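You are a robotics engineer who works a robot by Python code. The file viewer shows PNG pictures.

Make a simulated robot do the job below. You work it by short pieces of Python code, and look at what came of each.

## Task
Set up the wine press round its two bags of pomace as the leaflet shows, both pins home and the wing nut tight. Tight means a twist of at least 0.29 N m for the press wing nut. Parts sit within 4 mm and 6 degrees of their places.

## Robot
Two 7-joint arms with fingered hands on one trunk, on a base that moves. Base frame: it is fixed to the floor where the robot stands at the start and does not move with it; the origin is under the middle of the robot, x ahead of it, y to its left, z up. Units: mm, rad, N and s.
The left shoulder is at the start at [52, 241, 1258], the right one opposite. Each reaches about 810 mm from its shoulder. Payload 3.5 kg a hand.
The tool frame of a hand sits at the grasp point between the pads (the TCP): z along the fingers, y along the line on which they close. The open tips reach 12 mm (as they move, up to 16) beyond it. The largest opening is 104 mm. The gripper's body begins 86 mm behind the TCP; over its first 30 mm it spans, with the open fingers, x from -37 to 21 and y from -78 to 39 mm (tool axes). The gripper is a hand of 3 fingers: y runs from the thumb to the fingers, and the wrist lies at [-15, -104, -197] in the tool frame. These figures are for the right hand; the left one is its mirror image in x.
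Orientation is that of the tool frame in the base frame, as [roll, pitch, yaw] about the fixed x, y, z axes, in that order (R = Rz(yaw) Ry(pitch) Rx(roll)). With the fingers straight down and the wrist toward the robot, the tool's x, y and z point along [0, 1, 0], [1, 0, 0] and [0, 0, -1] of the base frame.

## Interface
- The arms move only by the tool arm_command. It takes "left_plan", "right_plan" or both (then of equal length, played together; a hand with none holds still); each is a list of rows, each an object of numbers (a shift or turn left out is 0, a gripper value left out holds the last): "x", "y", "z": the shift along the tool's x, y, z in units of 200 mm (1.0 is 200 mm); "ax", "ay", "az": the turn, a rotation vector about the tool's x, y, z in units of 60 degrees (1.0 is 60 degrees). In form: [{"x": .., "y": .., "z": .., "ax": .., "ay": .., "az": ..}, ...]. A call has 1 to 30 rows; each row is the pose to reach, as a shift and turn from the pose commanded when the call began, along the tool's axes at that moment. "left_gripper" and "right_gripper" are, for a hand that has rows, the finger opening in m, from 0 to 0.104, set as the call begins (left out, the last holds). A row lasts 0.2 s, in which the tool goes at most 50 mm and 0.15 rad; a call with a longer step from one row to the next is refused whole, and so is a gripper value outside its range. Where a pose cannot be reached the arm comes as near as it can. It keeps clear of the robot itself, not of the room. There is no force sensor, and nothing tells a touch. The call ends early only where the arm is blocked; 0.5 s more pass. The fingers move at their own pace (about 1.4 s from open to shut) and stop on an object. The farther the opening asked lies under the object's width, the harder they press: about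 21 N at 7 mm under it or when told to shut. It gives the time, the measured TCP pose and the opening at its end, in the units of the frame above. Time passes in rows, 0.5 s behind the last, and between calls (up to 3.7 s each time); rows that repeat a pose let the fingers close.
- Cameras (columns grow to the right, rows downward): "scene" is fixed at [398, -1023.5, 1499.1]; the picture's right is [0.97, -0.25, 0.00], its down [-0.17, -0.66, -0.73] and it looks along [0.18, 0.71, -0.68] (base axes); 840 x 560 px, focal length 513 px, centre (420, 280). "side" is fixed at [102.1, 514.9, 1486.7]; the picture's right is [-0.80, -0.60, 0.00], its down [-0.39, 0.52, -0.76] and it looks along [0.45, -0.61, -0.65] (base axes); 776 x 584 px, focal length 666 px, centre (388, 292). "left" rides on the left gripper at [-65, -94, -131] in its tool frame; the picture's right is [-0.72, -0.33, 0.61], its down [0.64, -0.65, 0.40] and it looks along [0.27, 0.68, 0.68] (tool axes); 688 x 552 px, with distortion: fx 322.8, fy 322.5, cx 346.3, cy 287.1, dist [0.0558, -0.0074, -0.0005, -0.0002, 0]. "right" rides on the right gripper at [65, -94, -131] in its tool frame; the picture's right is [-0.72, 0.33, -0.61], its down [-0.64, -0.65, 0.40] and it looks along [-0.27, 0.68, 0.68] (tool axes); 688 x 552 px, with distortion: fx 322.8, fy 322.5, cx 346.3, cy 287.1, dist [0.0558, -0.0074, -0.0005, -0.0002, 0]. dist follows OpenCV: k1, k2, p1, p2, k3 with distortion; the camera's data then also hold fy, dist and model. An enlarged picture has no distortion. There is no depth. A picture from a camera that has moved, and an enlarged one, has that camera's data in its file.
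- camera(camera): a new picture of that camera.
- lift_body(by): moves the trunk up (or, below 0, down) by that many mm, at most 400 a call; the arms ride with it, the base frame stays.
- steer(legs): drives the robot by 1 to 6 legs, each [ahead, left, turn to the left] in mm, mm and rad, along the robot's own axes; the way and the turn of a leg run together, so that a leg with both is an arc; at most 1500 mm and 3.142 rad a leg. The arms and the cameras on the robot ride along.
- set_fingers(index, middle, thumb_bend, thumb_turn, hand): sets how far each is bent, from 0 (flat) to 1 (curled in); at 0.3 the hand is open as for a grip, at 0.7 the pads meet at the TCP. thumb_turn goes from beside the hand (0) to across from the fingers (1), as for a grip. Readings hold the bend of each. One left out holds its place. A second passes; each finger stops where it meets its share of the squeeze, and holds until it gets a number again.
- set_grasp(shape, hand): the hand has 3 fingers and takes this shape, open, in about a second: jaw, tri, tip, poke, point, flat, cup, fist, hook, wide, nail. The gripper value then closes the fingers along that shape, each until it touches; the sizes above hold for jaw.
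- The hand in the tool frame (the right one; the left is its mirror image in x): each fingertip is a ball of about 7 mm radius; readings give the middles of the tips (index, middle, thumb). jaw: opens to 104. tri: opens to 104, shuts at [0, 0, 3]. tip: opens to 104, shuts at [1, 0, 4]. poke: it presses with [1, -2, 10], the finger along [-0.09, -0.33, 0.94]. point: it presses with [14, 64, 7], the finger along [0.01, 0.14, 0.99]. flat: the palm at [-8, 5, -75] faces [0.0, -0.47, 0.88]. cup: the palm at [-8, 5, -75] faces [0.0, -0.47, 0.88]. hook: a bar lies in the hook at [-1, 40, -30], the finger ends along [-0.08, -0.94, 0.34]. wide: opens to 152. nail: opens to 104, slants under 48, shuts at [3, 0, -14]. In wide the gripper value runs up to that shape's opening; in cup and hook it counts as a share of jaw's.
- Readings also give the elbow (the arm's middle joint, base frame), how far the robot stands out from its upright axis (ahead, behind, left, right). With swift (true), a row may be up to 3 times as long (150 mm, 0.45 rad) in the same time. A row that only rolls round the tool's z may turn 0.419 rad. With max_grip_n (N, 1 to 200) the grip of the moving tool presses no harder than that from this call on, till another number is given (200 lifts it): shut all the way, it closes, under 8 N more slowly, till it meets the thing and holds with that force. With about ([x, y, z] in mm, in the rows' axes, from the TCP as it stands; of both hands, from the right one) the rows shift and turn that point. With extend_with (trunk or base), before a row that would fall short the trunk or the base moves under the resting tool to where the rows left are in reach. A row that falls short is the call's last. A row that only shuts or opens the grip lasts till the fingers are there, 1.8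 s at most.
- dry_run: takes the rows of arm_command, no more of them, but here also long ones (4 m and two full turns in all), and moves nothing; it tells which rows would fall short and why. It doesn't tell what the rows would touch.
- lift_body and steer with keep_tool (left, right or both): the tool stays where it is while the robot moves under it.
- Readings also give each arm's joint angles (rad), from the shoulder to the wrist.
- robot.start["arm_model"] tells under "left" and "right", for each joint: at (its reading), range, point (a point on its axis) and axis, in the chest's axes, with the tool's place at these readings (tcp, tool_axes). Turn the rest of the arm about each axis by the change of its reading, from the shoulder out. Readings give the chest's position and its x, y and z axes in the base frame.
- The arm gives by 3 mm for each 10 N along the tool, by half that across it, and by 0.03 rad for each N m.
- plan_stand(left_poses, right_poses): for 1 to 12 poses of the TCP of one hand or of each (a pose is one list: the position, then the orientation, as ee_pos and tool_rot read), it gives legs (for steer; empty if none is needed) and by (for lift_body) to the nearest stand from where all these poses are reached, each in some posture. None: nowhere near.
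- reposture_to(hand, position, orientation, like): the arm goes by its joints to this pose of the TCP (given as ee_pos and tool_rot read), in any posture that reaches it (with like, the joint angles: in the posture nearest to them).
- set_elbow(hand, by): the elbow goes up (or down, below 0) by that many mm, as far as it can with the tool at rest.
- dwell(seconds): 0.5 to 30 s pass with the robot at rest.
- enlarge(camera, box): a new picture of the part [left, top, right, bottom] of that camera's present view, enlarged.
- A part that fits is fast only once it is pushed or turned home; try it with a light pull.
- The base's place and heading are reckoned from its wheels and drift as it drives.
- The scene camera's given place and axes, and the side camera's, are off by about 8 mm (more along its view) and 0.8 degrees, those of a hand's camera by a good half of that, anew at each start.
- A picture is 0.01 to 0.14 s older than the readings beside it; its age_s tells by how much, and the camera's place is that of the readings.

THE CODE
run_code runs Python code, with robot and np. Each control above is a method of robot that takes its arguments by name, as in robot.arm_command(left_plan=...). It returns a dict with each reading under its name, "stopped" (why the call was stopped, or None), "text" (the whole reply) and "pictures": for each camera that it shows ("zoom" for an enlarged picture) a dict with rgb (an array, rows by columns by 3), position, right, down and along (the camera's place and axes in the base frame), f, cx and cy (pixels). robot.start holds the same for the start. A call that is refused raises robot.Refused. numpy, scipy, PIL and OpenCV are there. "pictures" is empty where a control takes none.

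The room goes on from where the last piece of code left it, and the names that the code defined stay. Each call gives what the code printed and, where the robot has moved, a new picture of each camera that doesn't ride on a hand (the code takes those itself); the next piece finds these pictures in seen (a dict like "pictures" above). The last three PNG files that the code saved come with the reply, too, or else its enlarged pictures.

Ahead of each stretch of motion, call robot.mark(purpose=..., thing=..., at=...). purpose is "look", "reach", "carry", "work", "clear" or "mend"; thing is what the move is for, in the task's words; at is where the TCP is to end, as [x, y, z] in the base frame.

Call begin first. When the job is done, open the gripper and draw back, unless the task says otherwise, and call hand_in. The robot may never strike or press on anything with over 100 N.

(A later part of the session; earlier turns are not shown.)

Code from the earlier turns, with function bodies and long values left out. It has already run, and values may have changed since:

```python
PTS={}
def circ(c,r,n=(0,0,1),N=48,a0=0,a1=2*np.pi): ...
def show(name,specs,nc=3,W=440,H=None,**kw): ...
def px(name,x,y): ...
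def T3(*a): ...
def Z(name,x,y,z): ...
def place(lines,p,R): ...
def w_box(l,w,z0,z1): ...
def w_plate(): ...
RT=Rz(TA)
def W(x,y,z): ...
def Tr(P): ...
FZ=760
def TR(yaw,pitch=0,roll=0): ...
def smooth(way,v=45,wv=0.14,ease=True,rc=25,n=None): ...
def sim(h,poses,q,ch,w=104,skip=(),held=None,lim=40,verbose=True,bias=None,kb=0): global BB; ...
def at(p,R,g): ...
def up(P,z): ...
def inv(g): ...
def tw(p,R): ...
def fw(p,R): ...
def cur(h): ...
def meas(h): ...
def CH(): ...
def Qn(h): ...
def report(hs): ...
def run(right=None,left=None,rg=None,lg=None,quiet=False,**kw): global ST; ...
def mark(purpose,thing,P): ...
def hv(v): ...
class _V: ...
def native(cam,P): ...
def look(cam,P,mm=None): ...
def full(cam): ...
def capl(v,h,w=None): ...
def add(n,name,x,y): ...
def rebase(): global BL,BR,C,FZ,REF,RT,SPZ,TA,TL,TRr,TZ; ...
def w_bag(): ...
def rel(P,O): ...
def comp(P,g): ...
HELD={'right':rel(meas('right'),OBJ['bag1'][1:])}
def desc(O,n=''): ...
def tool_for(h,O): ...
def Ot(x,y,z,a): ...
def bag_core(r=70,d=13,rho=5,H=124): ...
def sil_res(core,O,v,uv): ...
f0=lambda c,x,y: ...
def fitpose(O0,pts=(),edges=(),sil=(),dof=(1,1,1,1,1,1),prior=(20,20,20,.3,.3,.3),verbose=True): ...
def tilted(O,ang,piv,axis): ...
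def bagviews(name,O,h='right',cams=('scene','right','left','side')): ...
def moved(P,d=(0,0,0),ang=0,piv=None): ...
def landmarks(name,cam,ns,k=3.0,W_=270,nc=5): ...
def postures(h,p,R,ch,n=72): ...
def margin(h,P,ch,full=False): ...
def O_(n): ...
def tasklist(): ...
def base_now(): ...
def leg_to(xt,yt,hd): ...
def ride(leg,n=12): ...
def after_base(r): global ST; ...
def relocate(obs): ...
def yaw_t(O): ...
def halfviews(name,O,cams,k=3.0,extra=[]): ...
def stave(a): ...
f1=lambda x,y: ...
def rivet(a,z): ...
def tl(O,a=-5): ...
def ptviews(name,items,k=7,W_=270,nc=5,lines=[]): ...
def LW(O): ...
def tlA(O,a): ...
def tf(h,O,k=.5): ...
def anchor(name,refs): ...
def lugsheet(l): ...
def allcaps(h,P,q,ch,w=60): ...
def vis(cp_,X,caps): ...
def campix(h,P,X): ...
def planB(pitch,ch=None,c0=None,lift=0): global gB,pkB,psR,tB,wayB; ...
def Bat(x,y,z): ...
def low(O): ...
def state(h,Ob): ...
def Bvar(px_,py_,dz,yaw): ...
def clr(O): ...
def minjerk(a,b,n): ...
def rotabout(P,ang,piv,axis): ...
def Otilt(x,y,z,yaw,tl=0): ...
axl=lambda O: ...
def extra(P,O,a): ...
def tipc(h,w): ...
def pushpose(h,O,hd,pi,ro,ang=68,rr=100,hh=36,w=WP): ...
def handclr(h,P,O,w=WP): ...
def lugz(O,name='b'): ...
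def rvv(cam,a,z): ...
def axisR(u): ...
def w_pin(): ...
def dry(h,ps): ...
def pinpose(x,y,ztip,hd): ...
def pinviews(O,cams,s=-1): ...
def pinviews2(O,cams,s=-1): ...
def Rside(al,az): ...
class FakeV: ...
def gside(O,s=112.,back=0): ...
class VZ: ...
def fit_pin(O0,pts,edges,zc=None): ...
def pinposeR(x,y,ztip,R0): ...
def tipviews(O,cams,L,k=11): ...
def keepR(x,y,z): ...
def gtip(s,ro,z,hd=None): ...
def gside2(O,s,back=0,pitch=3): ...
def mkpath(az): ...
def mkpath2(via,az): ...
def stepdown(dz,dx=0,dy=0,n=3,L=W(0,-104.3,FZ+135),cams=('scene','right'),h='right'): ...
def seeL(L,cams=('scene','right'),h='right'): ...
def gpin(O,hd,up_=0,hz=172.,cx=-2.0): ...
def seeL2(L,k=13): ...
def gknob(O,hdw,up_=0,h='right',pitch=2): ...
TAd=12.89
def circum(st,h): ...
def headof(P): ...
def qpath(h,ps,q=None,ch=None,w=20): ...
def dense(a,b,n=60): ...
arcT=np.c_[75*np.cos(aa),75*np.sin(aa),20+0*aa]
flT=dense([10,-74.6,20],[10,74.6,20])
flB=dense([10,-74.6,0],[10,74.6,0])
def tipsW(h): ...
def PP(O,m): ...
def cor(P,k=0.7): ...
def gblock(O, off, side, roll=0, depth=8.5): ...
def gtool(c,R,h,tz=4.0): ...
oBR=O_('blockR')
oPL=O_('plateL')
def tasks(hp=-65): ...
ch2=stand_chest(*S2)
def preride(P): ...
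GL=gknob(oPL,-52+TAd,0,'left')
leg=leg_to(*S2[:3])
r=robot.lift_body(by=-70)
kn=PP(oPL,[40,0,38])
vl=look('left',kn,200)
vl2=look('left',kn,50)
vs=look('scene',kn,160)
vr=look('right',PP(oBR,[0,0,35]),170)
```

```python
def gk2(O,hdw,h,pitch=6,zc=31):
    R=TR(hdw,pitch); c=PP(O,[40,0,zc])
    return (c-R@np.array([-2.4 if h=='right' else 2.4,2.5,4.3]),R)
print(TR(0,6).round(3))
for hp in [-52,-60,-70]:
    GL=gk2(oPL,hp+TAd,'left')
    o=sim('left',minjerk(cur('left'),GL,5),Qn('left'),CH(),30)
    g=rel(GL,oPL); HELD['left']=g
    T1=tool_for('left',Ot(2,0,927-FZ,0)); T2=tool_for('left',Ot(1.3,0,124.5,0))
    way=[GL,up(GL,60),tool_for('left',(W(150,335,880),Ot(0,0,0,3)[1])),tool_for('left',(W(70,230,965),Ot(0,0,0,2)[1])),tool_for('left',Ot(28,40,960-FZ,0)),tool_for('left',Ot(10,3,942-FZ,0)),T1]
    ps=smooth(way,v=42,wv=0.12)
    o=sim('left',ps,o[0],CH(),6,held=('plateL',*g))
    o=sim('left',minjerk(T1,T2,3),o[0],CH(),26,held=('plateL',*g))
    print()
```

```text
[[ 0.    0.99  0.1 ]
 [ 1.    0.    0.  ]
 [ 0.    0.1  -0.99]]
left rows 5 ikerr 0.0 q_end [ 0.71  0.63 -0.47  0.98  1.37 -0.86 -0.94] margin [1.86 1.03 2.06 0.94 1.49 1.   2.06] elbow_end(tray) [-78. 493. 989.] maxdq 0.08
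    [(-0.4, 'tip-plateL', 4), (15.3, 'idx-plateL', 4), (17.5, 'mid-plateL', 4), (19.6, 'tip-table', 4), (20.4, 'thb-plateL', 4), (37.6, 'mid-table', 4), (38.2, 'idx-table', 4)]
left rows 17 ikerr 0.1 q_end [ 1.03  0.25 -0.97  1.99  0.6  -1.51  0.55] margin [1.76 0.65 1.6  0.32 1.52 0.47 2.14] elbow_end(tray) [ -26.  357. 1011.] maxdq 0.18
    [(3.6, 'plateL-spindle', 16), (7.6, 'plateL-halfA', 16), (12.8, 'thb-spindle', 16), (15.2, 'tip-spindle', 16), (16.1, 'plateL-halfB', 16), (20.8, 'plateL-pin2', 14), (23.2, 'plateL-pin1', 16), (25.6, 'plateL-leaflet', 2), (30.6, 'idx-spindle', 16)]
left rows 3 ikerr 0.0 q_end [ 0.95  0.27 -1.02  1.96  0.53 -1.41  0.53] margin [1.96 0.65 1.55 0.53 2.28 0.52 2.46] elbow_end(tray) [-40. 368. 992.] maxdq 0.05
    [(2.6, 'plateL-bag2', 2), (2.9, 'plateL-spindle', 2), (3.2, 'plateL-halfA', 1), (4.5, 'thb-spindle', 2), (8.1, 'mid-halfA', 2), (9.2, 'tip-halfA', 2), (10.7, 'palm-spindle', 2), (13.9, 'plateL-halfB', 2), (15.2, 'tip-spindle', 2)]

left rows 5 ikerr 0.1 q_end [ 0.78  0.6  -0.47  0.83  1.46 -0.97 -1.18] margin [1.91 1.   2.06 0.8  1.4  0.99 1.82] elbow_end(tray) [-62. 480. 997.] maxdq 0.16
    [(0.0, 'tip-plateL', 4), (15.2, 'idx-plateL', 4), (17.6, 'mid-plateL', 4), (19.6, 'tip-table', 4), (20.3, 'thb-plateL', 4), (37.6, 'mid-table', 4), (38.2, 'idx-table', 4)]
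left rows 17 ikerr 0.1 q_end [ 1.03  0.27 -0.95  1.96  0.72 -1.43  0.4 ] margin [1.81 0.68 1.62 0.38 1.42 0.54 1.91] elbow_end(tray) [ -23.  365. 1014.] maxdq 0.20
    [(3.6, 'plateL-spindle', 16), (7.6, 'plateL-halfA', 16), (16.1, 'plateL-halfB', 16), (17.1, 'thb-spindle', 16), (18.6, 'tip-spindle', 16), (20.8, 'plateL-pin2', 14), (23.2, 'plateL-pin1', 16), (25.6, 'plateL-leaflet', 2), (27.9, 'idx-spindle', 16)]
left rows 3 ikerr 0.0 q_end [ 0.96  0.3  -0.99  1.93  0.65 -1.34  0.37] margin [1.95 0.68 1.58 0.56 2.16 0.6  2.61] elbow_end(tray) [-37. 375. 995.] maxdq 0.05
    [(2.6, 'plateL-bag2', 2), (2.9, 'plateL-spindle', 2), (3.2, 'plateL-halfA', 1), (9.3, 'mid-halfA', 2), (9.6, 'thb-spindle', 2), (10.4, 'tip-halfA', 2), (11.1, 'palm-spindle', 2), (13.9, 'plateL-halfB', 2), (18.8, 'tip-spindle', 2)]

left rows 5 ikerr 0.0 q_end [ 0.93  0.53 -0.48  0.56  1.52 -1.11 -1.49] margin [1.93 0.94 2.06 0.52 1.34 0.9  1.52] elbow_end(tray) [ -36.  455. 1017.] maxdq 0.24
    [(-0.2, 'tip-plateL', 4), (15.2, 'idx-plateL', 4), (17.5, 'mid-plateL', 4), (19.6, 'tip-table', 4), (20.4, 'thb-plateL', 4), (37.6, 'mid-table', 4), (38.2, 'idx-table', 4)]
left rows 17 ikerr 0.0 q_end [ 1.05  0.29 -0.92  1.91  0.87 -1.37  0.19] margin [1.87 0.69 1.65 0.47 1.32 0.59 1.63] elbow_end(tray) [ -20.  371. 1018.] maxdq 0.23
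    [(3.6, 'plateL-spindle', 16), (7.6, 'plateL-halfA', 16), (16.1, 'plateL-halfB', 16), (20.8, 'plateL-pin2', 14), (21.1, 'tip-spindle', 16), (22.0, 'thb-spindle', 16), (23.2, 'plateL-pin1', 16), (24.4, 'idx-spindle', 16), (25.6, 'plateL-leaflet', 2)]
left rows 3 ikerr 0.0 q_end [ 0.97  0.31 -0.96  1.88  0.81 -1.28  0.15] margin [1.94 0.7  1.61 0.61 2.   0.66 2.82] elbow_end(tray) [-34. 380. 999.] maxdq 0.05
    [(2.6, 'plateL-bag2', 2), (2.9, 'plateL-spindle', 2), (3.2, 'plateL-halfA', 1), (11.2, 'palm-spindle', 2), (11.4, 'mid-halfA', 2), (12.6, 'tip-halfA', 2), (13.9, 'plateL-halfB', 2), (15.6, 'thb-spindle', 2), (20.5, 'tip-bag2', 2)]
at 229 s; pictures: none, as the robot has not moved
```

```python
GL=gk2(oPL,-62+TAd,'left')
P0=cur('left')
ps=smooth([P0,(GL[0]+np.array([0,0,30.]),GL[1]),GL],n=6,rc=10)
mark('reach','second half plate',GL)
r=run(left=ps,max_grip_n=12)
vl2=look('left',kn,60); vs=look('scene',kn,100)
M=meas('left'); tp=tipsW('left')
Lt=[circ(t,7,n=M[0]+M[1]@np.array([-65,-94,-131])-t) for t in tp]
show('a',[(vl2,kn,10),(vs,kn,6)],nc=2,W=640,lines=place(w_plate(),*oPL)+Lt,gain=1.3)
print((M[1].T@(PP(oPL,[40,0,31])-M[0])).round(1))
```

```text
t=230.8 left at [720.22 239.77 734.8 ] tray [255.05 341.89 734.8 ] err [ 0.1  -0.72 -0.31] rot [-0.2  -0.02  0.2 ] w 27.8 bend [0.58, 0.59, 0.59, 1.0]
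   tips [[-5.9, 22.7, 3.3], [10.5, 20.7, 4.3], [0.1, -22.7, 3.2]] q [ 0.8   0.59 -0.46  0.8   1.47 -1.   -1.23] elbow(tray) [-57. 475. 998.]
[2.8 1.9 3.9]
at 231 s; pictures: scene, side, a.png
```

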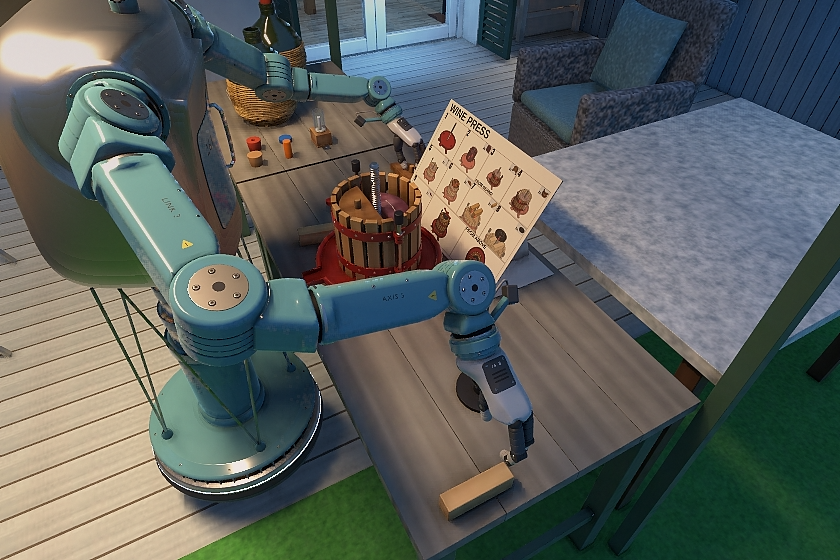

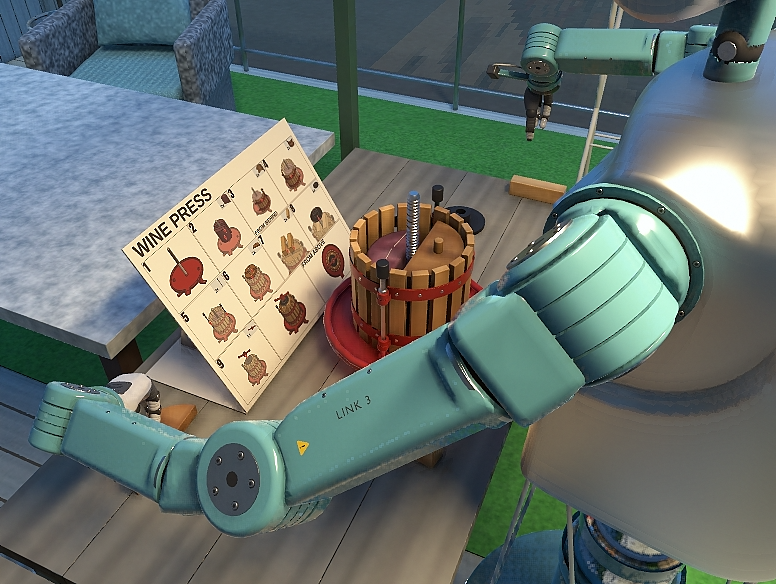

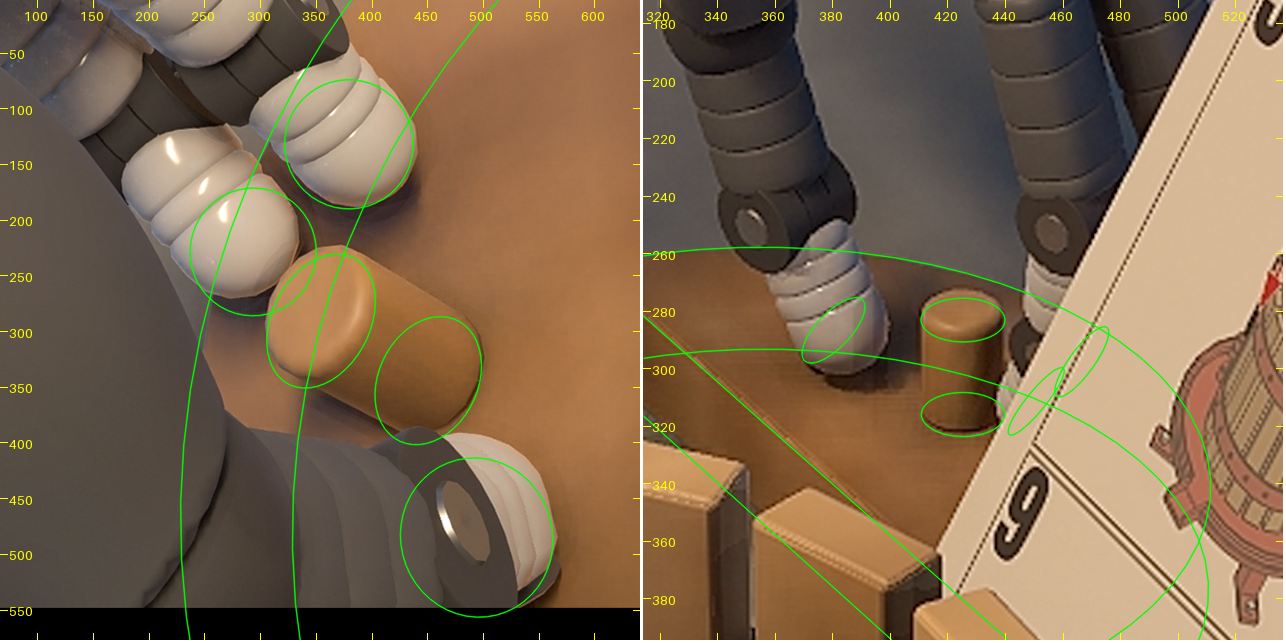

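```python
r=robot.set_fingers(index=0.70,middle=0.70,thumb_bend=0.73,hand='left'); ST=r
report(['left']); print(circum(ST,'left'))
vl=look('left',kn,220); vl2=look('left',kn,60); vs=look('scene',kn,160)
show('a',[(vl,kn,3),(vl2,kn,9),(vs,kn,4)],nc=3,W=560,lines=place(w_plate(),*oPL),gain=1.3)
```

```text
t=232.1 left at [720.42 239.67 735.2 ] tray [255.23 341.74 735.2 ] err [ 0.3  -0.82  0.09] rot [-0.16 -0.06  0.03] w 12.9 bend [0.66, 0.68, 0.66, 1.0]
   tips [[-6.7, 9.8, 5.3], [11.0, 8.5, 5.1], [0.0, -16.8, 4.2]] q [ 0.8   0.59 -0.46  0.8   1.46 -1.   -1.23] elbow(tray) [-57. 475. 998.]
(array([ 1.3, -2.3]), np.float64(14.5))
at 232 s; pictures: scene, side, a.png
```

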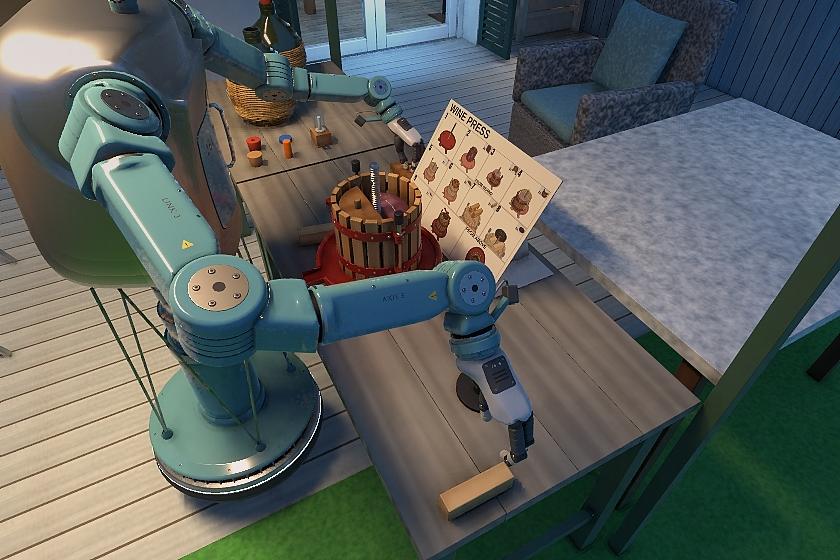

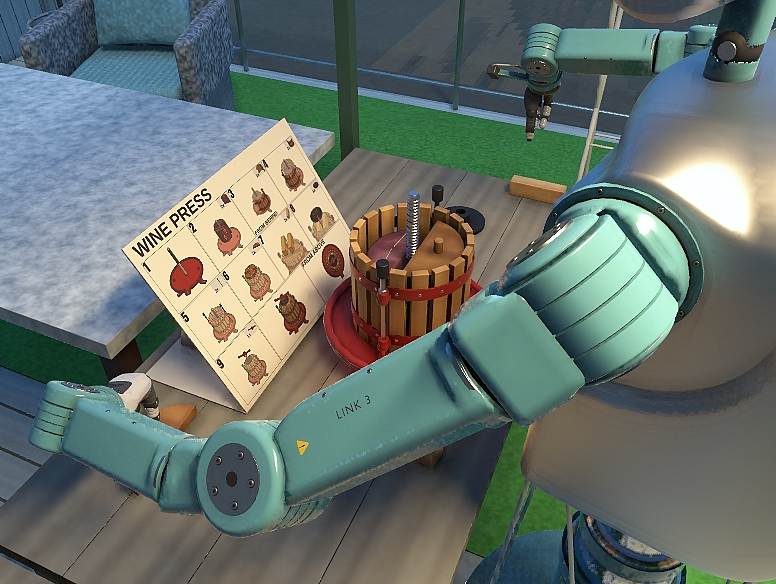

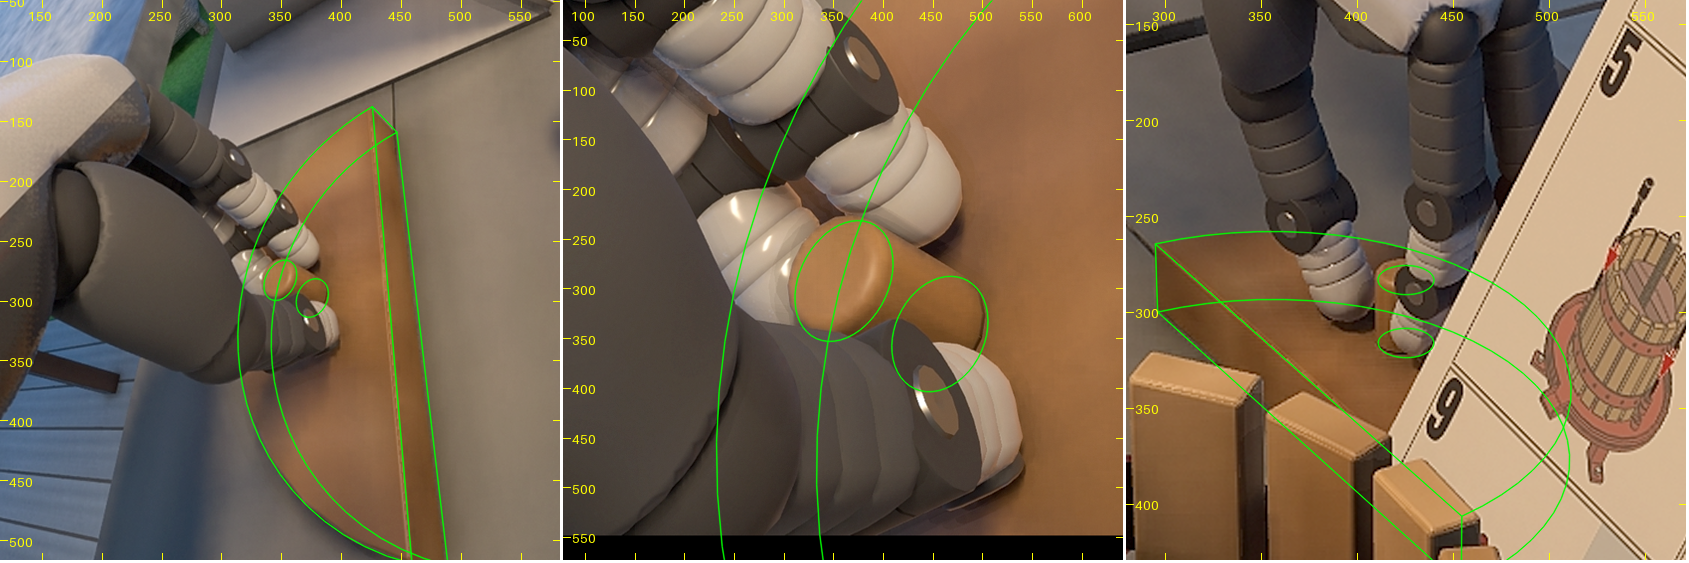

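```python
P0=cur('left')
piv=P0[0]+P0[1]@np.array([0,9,5.])
R2=TR(-62+TAd,2)
G2=(piv-R2@np.array([0,9,5.])+np.array([0,0,0.3]),R2)
print((G2[0]+G2[1]@np.array([0,-16.8,4.2])-(P0[0]+P0[1]@np.array([0,-16.8,4.2]))).round(1))
mark('mend','second half plate',G2)
r=run(left=minjerk(P0,G2,2)+[G2])
print(circum(ST,'left'))
vl=look('left',kn,220); vl2=look('left',kn,60); vs=look('scene',kn,160)
show('a',[(vl,kn,3),(vl2,kn,9),(vs,kn,4)],nc=3,W=560,lines=place(w_plate(),*oPL),gain=1.3)
```

```text
[-0.   0.1  2.1]
t=233.2 left at [720.32 238.87 735.5 ] tray [254.94 340.99 735.5 ] err [-0.   -1.39 -0.56] rot [-0.19 -0.01 -0.03] w 9.2 bend [0.68, 0.68, 0.68, 1.0]
   tips [[-6.5, 5.4, 5.5], [10.8, 9.0, 5.5], [1.4, -17.2, 4.1]] q [ 0.83  0.59 -0.5   0.81  1.4  -1.01 -1.15] elbow(tray) [ -52.  474. 1003.]
(array([ 4.4, -3.5]), np.float64(14.0))
at 233 s; pictures: scene, side, a.png
```

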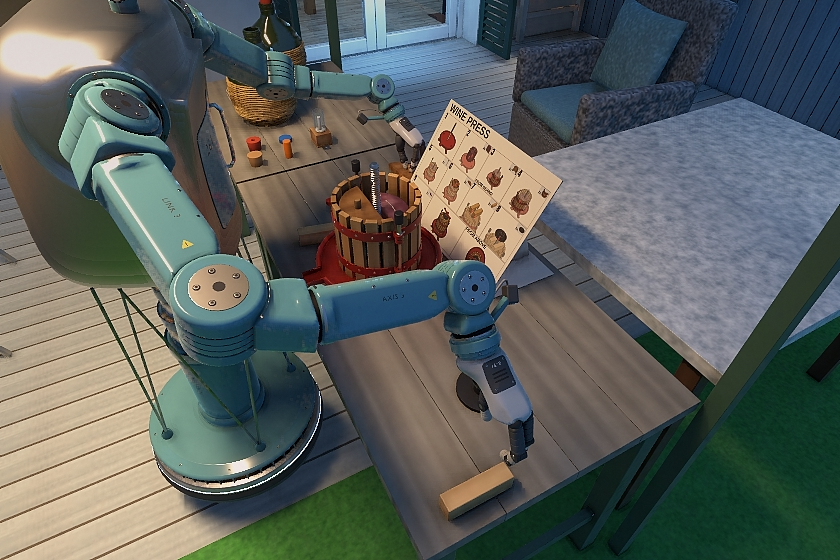

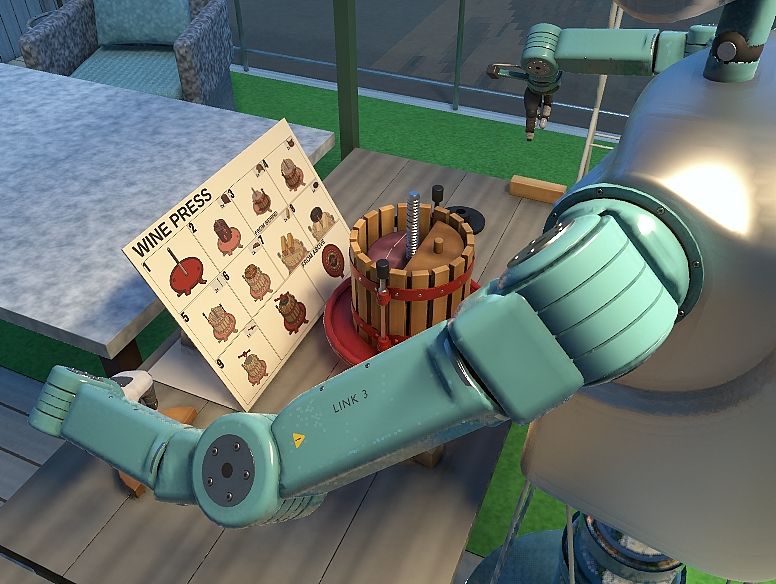

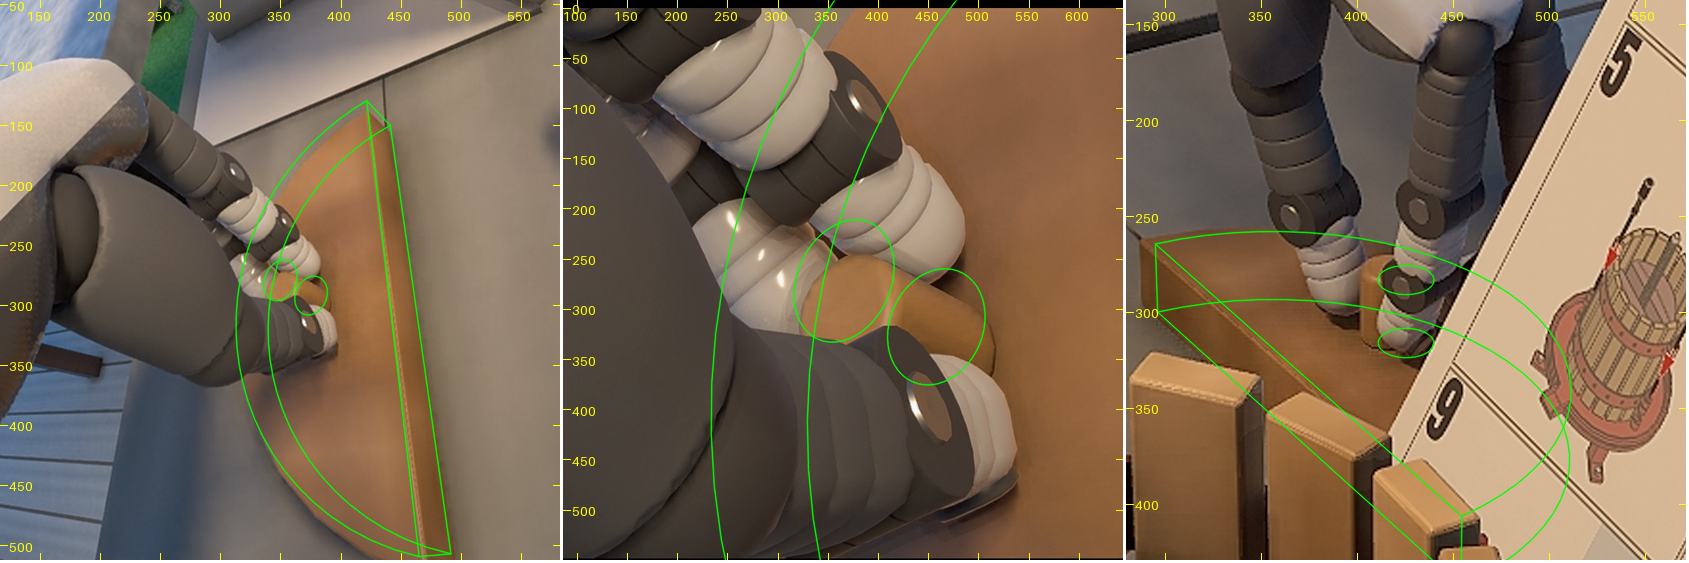

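```python
M=meas('left'); tp=tipsW('left')
vs2=look('scene',kn,60); vd2=look('side',kn,160)
Ls=[circ(t,7,n=np.array([398,-1023,1499])-t) for t in tp]
Lt=[circ(t,7,n=M[0]+M[1]@np.array([-65,-94,-131])-t) for t in tp]
show('a',[(vs2,kn,11)],nc=1,W=800,lines=Ls,gain=1.6)
show('b',[(vl2,kn,12),(vl,kn,3.6),(vd2,kn,4)],nc=3,W=640,lines=Lt,gain=1.4)
print(ST['text'][-1500:])
```

```text
time: 233.2
left_ee_pos: [716.7, 244.0, 735.5]
left_tool_rot: [3.104, 0.002, 0.72]
left_grip_width: 9.2
left_shape: fingers
left_bend: [0.68, 0.68, 0.68, 1.0]
left_fingertips: [[-6.5, 5.4, 5.5], [10.8, 9.0, 5.5], [1.4, -17.2, 4.1]]
left_joint angles: [0.827, 0.59, -0.504, 0.815, 1.396, -1.012, -1.147]
left_elbow: [387.2, 303.2, 1003.1]
right_ee_pos: [613.2, -674.9, 860.9]
right_tool_rot: [-3.14, 0.005, 0.223]
right_grip_width: 45.1
right_shape: jaw
right_bend: [0.52, 0.52, 0.53, 1.0]
right_fingertips: [[6.3, 30.0, 4.3], [-11.3, 30.0, 3.7], [0.7, -30.6, 2.6]]
right_joint angles: [1.054, 1.134, -1.065, 1.391, 0.677, -1.426, 1.616]
right_elbow: [299.6, -596.8, 1104.6]
left joints allow a turn about the tool's z of: [0.175, -2.618]
trunk travel left (down, up): [-283.0, 471.0]
robot x, y, heading: [119.5, -87.7, -0.029]
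stands out: [633.0, 240.0, 499.0, 640.0]
chest position: [169.4, -87.0, 1189.5]
chest axes: [[0.9894, -0.0322, -0.1414], [0.0325, 0.9995, 0.0], [0.1413, -0.0046, 0.99]]
at 233 s; pictures: a.png, b.png
```

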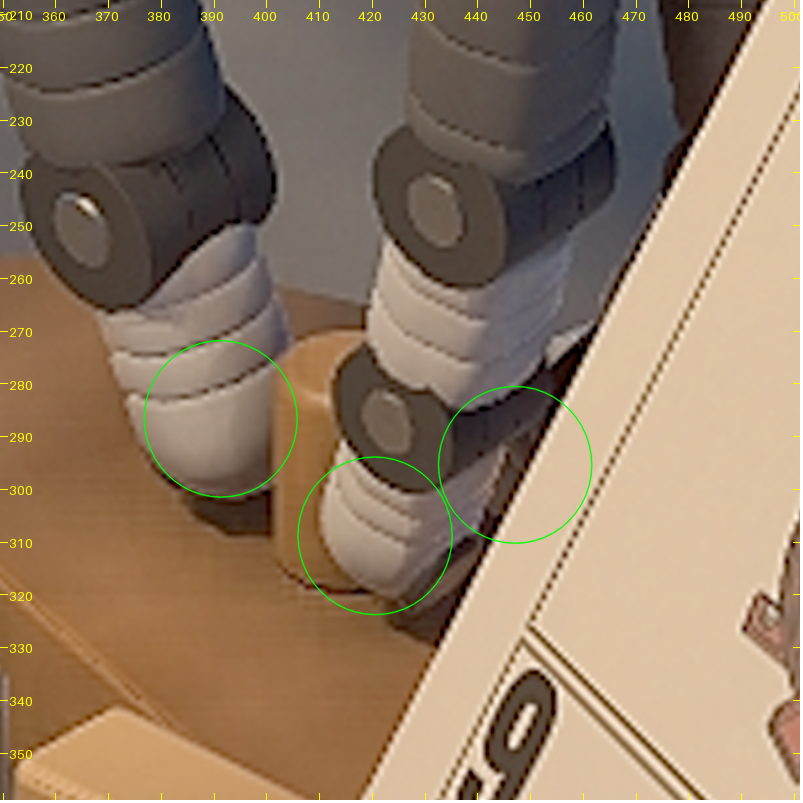

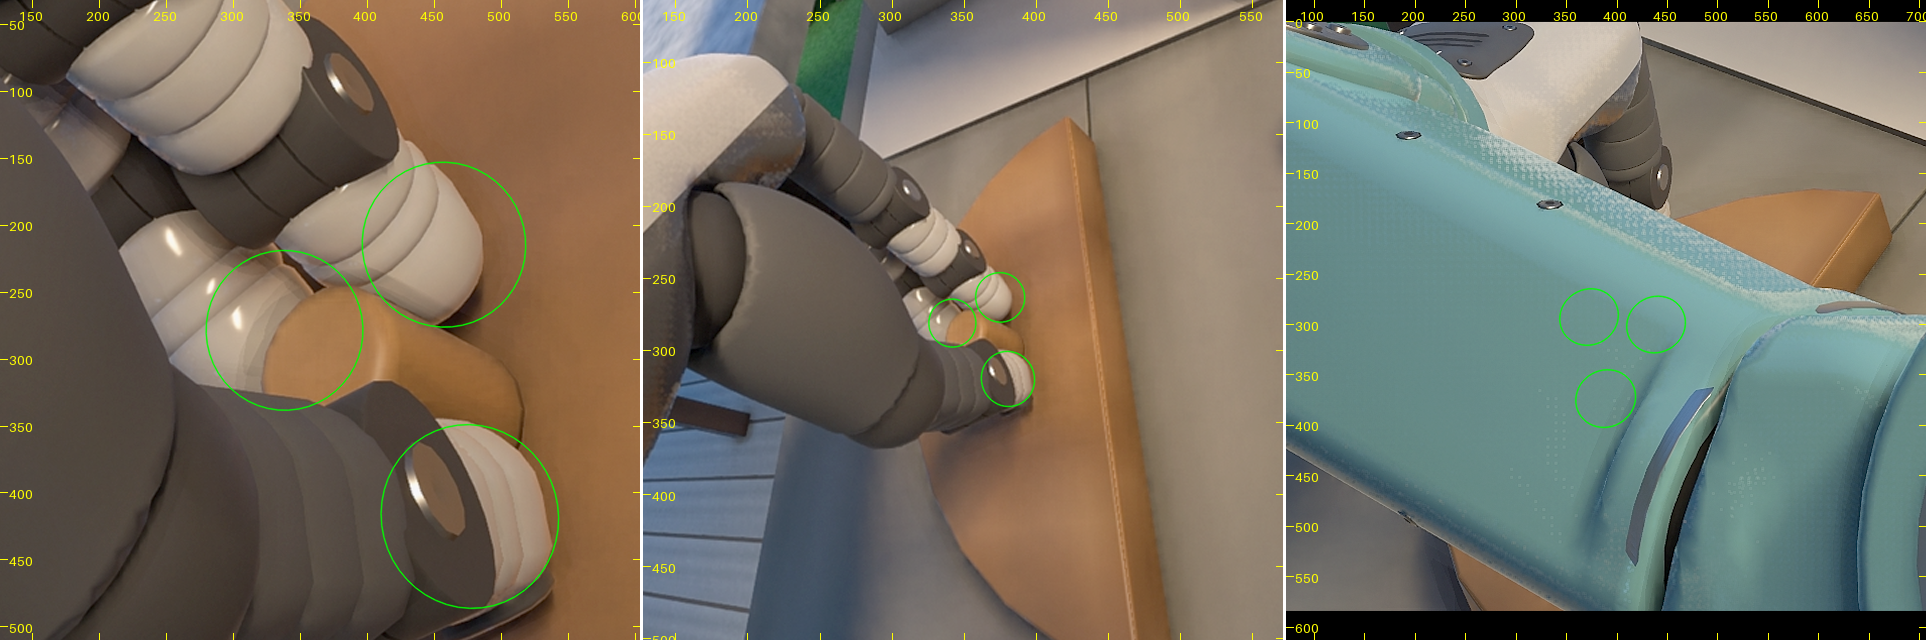

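```python
def inT(P): return (M[1].T@(P-M[0])).round(1)
kt=Z('b',330,352,738.6); kb=Z('b',458,425,720.1); print('knob top',inT(kt),'base',inT(kb),Tr(kt),Tr(kb))
for n,x,y,i in [('mid',410,252,1),('thumb',472,516,2)]:
    print(n,inT(Z('b',x,y,tp[i][2])),ST['left_fingertips'][i])
print('scene knob base',Tr(Z('a',352,556,720.1)),'thumb',inT(Z('a',218,424,tp[2][2])),'mid',inT(Z('a',388,528,tp[1][2])))
print('tri thumb',inT(T3(('a',218,424),('b',472,516))),'mid',inT(T3(('a',388,528),('b',410,252))))
```

```text
knob top [ 3.3 -1.9 -3.2] base [ 3.8 -3.6 15.3] [256.91 344.36 738.6 ] [256.84 345.37 720.1 ]
mid [-3.4  6.9  5.4] [10.8, 9.0, 5.5]
thumb [  1.2 -17.4   4.1] [1.4, -17.2, 4.1]
scene knob base [256.05 345.68 720.1 ] thumb [  0.5 -16.8   4.1] mid [-4.9  5.8  5.4]
Traceback (most recent call last):
  File "code233", line 6, in <module>
    print('tri thumb',inT(T3(('a',218,424),('b',472,516))),'mid',inT(T3(('a',388,528),('b',410,252))))
                      ~~~^^^^^^^^^^^^^^^^^^^^^^^^^^^^^^^^^
  File "code233", line 1, in inT
    def inT(P): return (M[1].T@(P-M[0])).round(1)
                                ~^~~~~
ValueError: setting an array element with a sequence. The requested array has an inhomogeneous shape after 1 dimensions. The detected shape was (2,) + inhomogeneous part.
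at 233 s; pictures: none, as the robot has not moved
```

```python
P0=cur('left'); G3=up(P0,2.2)
r=run(left=[G3])
print(circum(ST,'left'))
r=robot.set_fingers(index=0.70,middle=0.70,thumb_bend=0.73,hand='left'); ST=r
report(['left']); print(circum(ST,'left'))
M=meas('left'); tp=tipsW('left')
vs2=look('scene',kn,60); vl2=look('left',kn,60); vl=look('left',kn,220)
Ls=[circ(t,7,n=np.array([398,-1023,1499])-t) for t in tp]
Lt=[circ(t,7,n=M[0]+M[1]@np.array([-65,-94,-131])-t) for t in tp]
show('a',[(vs2,kn,10)],nc=1,W=700,lines=Ls,gain=1.6)
show('b',[(vl2,kn,12),(vl,kn,3.6)],nc=2,W=640,lines=Lt,gain=1.4)
```

```text
t=233.7 left at [719.42 239.28 736.3 ] tray [254.16 341.58 736.3 ] err [-0.9  -0.98 -1.96] rot [-0.19 -0.01 -0.03] w 7.9 bend [0.7, 0.69, 0.69, 1.0]
   tips [[-5.8, 5.9, 3.9], [11.0, 8.3, 3.5], [0.4, -15.9, 4.6]] q [ 0.83  0.59 -0.51  0.83  1.4  -1.01 -1.14] elbow(tray) [ -56.  473. 1004.]
(array([ 4.1, -3.1]), np.float64(13.3))
t=234.6 left at [719.42 239.08 736.8 ] tray [254.11 341.39 736.8 ] err [-0.9  -1.18 -1.46] rot [-0.28 -0.09 -0.03] w 5.6 bend [0.65, 0.67, 0.68, 1.0]
   tips [[-6.8, 11.9, 4.7], [11.5, 10.8, 4.6], [-2.3, -7.4, 1.7]] q [ 0.83  0.59 -0.5   0.83  1.4  -1.01 -1.14] elbow(tray) [ -56.  473. 1004.]
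(array([1.9, 3.8]), np.float64(11.9))
at 235 s; pictures: scene, side, a.png, b.png
```

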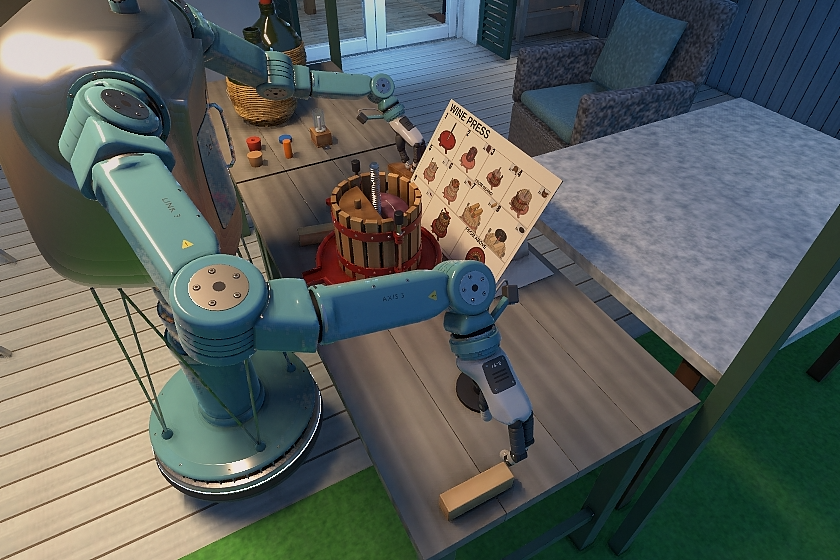

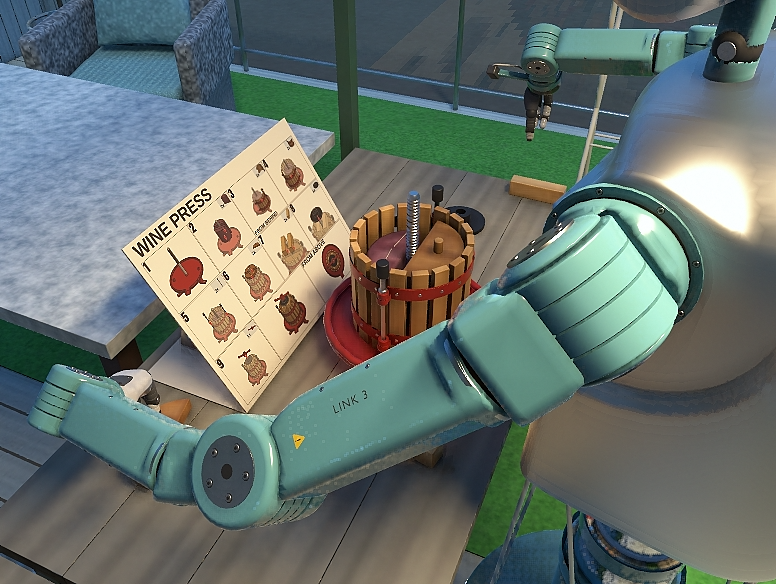

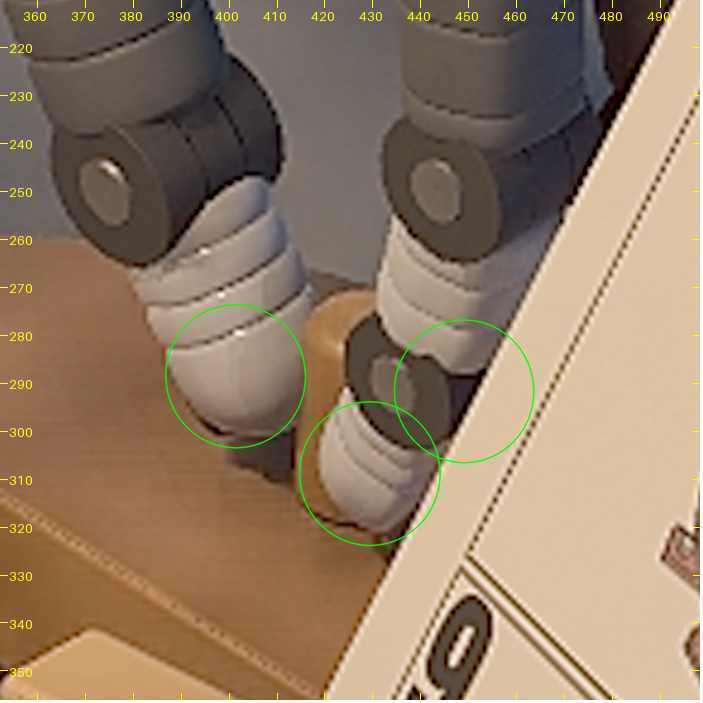

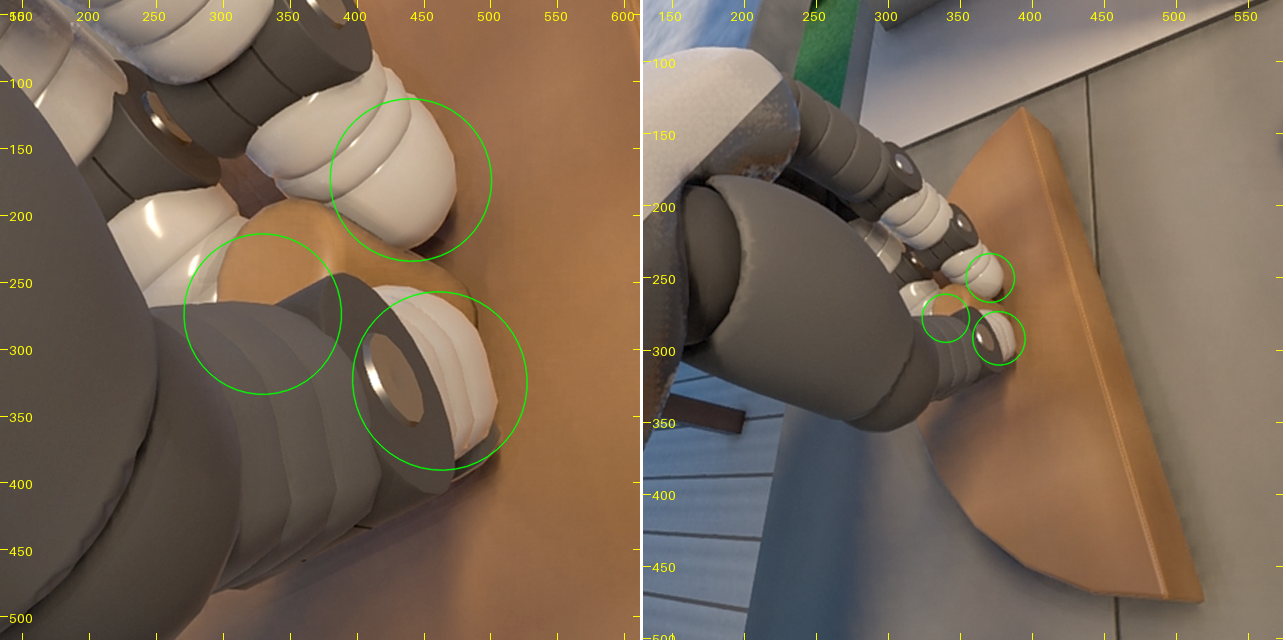

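```python
vs=look('scene',kn,170); vd2=look('side',kn,170)
show('c',[(vs,PP(oPL,[25,40,15]),7),(vd2,PP(oPL,[25,-50,15]),7),(vd2,PP(oPL,[20,55,15]),7)],nc=3,W=560,gain=1.6)
```

```text
at 235 s; pictures: c.png
```

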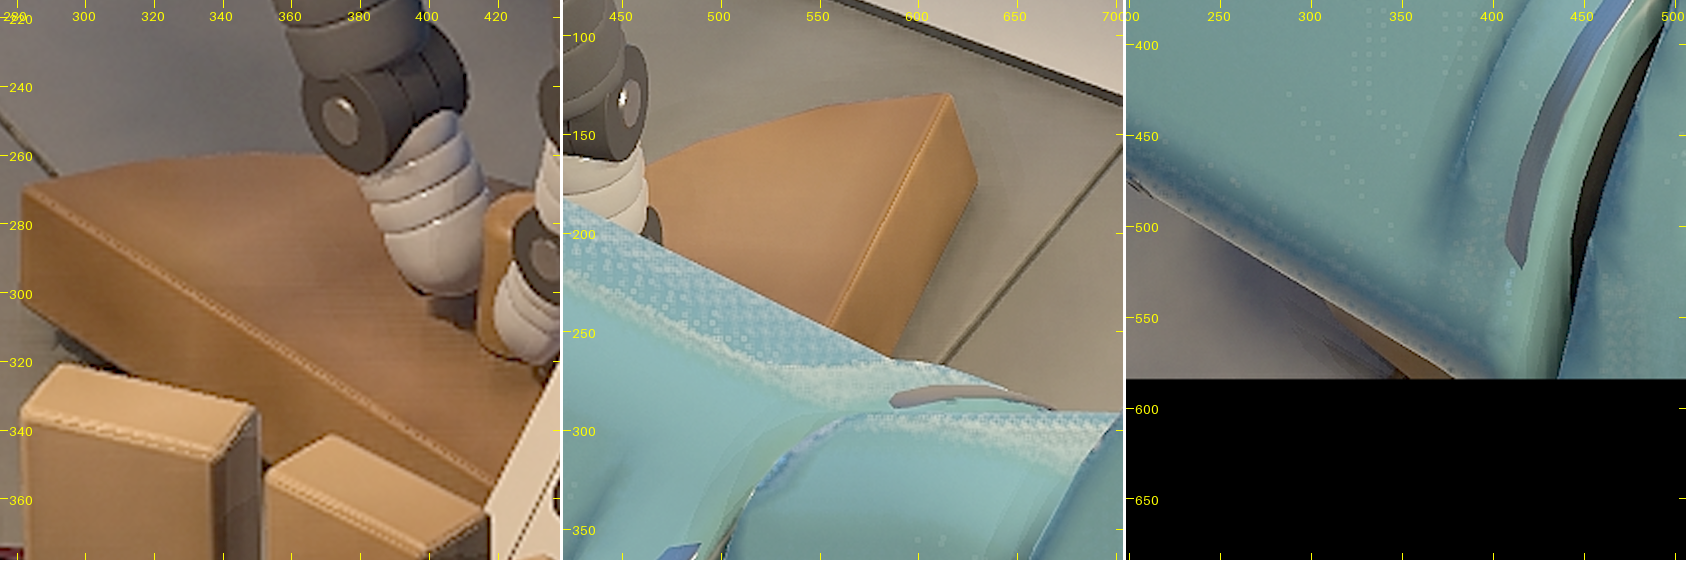

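```python
pts=[([10,74.3,20],*px('c',21,189)),([10,74.3,0],*px('c',21,303)),([10,-74.3,20],*px('c',949,93)),([10,-74.3,0],*px('c',979,179)),
     ([10,-74.3,20],*px('b',1022,106)),([10,-74.3,0],*px('b',1050,134)),([10,74.3,20],*px('b',1165,596)),([10,74.3,0],*px('b',1203,601))]
edges=[(flT,*px('c',495,480)),(flT,*px('c',828,325)),(flB,*px('c',892,357)),(arcT,*px('c',825,106)),(arcT,*px('c',245,152)),(arcT,*px('b',1020,560))]
Of=fitpose(oPL,pts=pts,edges=edges)
g=rel(meas('left'),Of); print('knob top in tool',(g[0]+g[1]@np.array([40,0,38.5])).round(1))
HELD['left']=g
P0=cur('left')
T1=tool_for('left',Ot(2,0,927-FZ,0)); T2=tool_for('left',Ot(1.3,0,124.5,0)); print(headof(T1))
T0=tool_for('left',Ot(9,6,940-FZ,0))
way=[P0,(P0[0]+RT@np.array([-12,0,50.]),P0[1]),tool_for('left',(W(140,335,870),Ot(0,0,0,8)[1])),tool_for('left',(W(65,235,965),Ot(0,0,0,3)[1])),tool_for('left',Ot(25,50,962-FZ,0)),T0]
ps=smooth(way,v=45,wv=0.12)
o=sim('left',ps,Qn('left'),CH(),6,held=('plateL',*g))
o=sim('left',minjerk(T0,T1,2)+minjerk(T1,T2,3),o[0],CH(),26,held=('plateL',*g))
```

```text
fit res [ 0.8 -0.8  0.4  0.6 -0.1 -0.3 -0.1  0.9  0.1 -0.1  1.4 -0.1  0.3 -0.   1.  -0.2  0.2 -0.2 -0.2 -0.4 -0.3 -0.5] sd [0.16 0.12 0.2 ] [0.22 0.52 0.13]
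 tray pos [220.57 328.87 704.31] above floor -56.1 yaw 14.99 up axis (deg, tray x,y) [ 2.8  -1.18]
knob top in tool [ 4.7  6.  -4.1]
-77.08747189398491
left rows 15 ikerr 0.1 q_end [ 1.08  0.3  -0.9   1.9   0.92 -1.42  0.13] margin [1.78 0.7  1.67 0.43 1.37 0.56 1.97] elbow_end(tray) [ -15.  371. 1026.] maxdq 0.23
    [(10.2, 'plateL-spindle', 14), (16.8, 'plateL-pin2', 13), (20.2, 'plateL-halfA', 14), (23.5, 'idx-spindle', 14), (23.7, 'tip-spindle', 14), (27.4, 'plateL-leaflet', 2), (28.4, 'plateL-halfB', 14), (31.0, 'thb-spindle', 14), (31.7, 'plateL-pin1', 14)]
left rows 5 ikerr 0.0 q_end [ 0.97  0.3  -0.96  1.88  0.83 -1.31  0.1 ] margin [1.9  0.69 1.6  0.61 1.96 0.6  2.87] elbow_end(tray) [ -33.  377. 1000.] maxdq 0.04
    [(2.6, 'plateL-bag2', 4), (2.9, 'plateL-spindle', 4), (3.2, 'plateL-halfA', 3), (6.2, 'palm-spindle', 4), (13.9, 'plateL-halfB', 4), (14.5, 'mid-halfA', 4), (14.7, 'thb-spindle', 4), (15.8, 'tip-halfA', 4), (17.6, 'idx-spindle', 4)]
at 235 s; pictures: none, as the robot has not moved
```

```python
mark('carry','second half plate',T2)
r=run(left=ps)
print(circum(ST,'left'))
Oh=comp(meas('left'),HELD['left']); kn=PP(Oh,[30,0,10.]); L=place(w_plate(),*Oh); desc(Oh)
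vl=look('left',kn,230); vd=look('side',kn,190); vs=look('scene',kn,190)
show('a',[(vl,kn,3.4),(vd,kn,4.2),(vs,kn,4.2)],nc=3,W=640,H=640,lines=L,gain=1.3)
```

```text
t=238.1 left at [ 586.3  -132.73  973.9 ] tray [ 41.41   8.65 973.9 ] err [-1.38 -2.23  0.07] rot [ 0.12 -0.1   0.08] w 4.8 bend [0.64, 0.67, 0.68, 1.0]
   tips [[-6.4, 13.1, 5.3], [12.3, 9.1, 4.6], [-2.1, -6.3, 0.7]] q [ 1.07  0.29 -0.89  1.91  0.91 -1.43  0.13] elbow(tray) [ -16.  369. 1023.]
(array([1.6, 4.7]), np.float64(11.6))
 tray pos [  7.24   4.14 939.99] above floor 179.5 yaw 0.08 up axis (deg, tray x,y) [-0.13 -0.1 ]
at 238 s; pictures: scene, side, a.png
```

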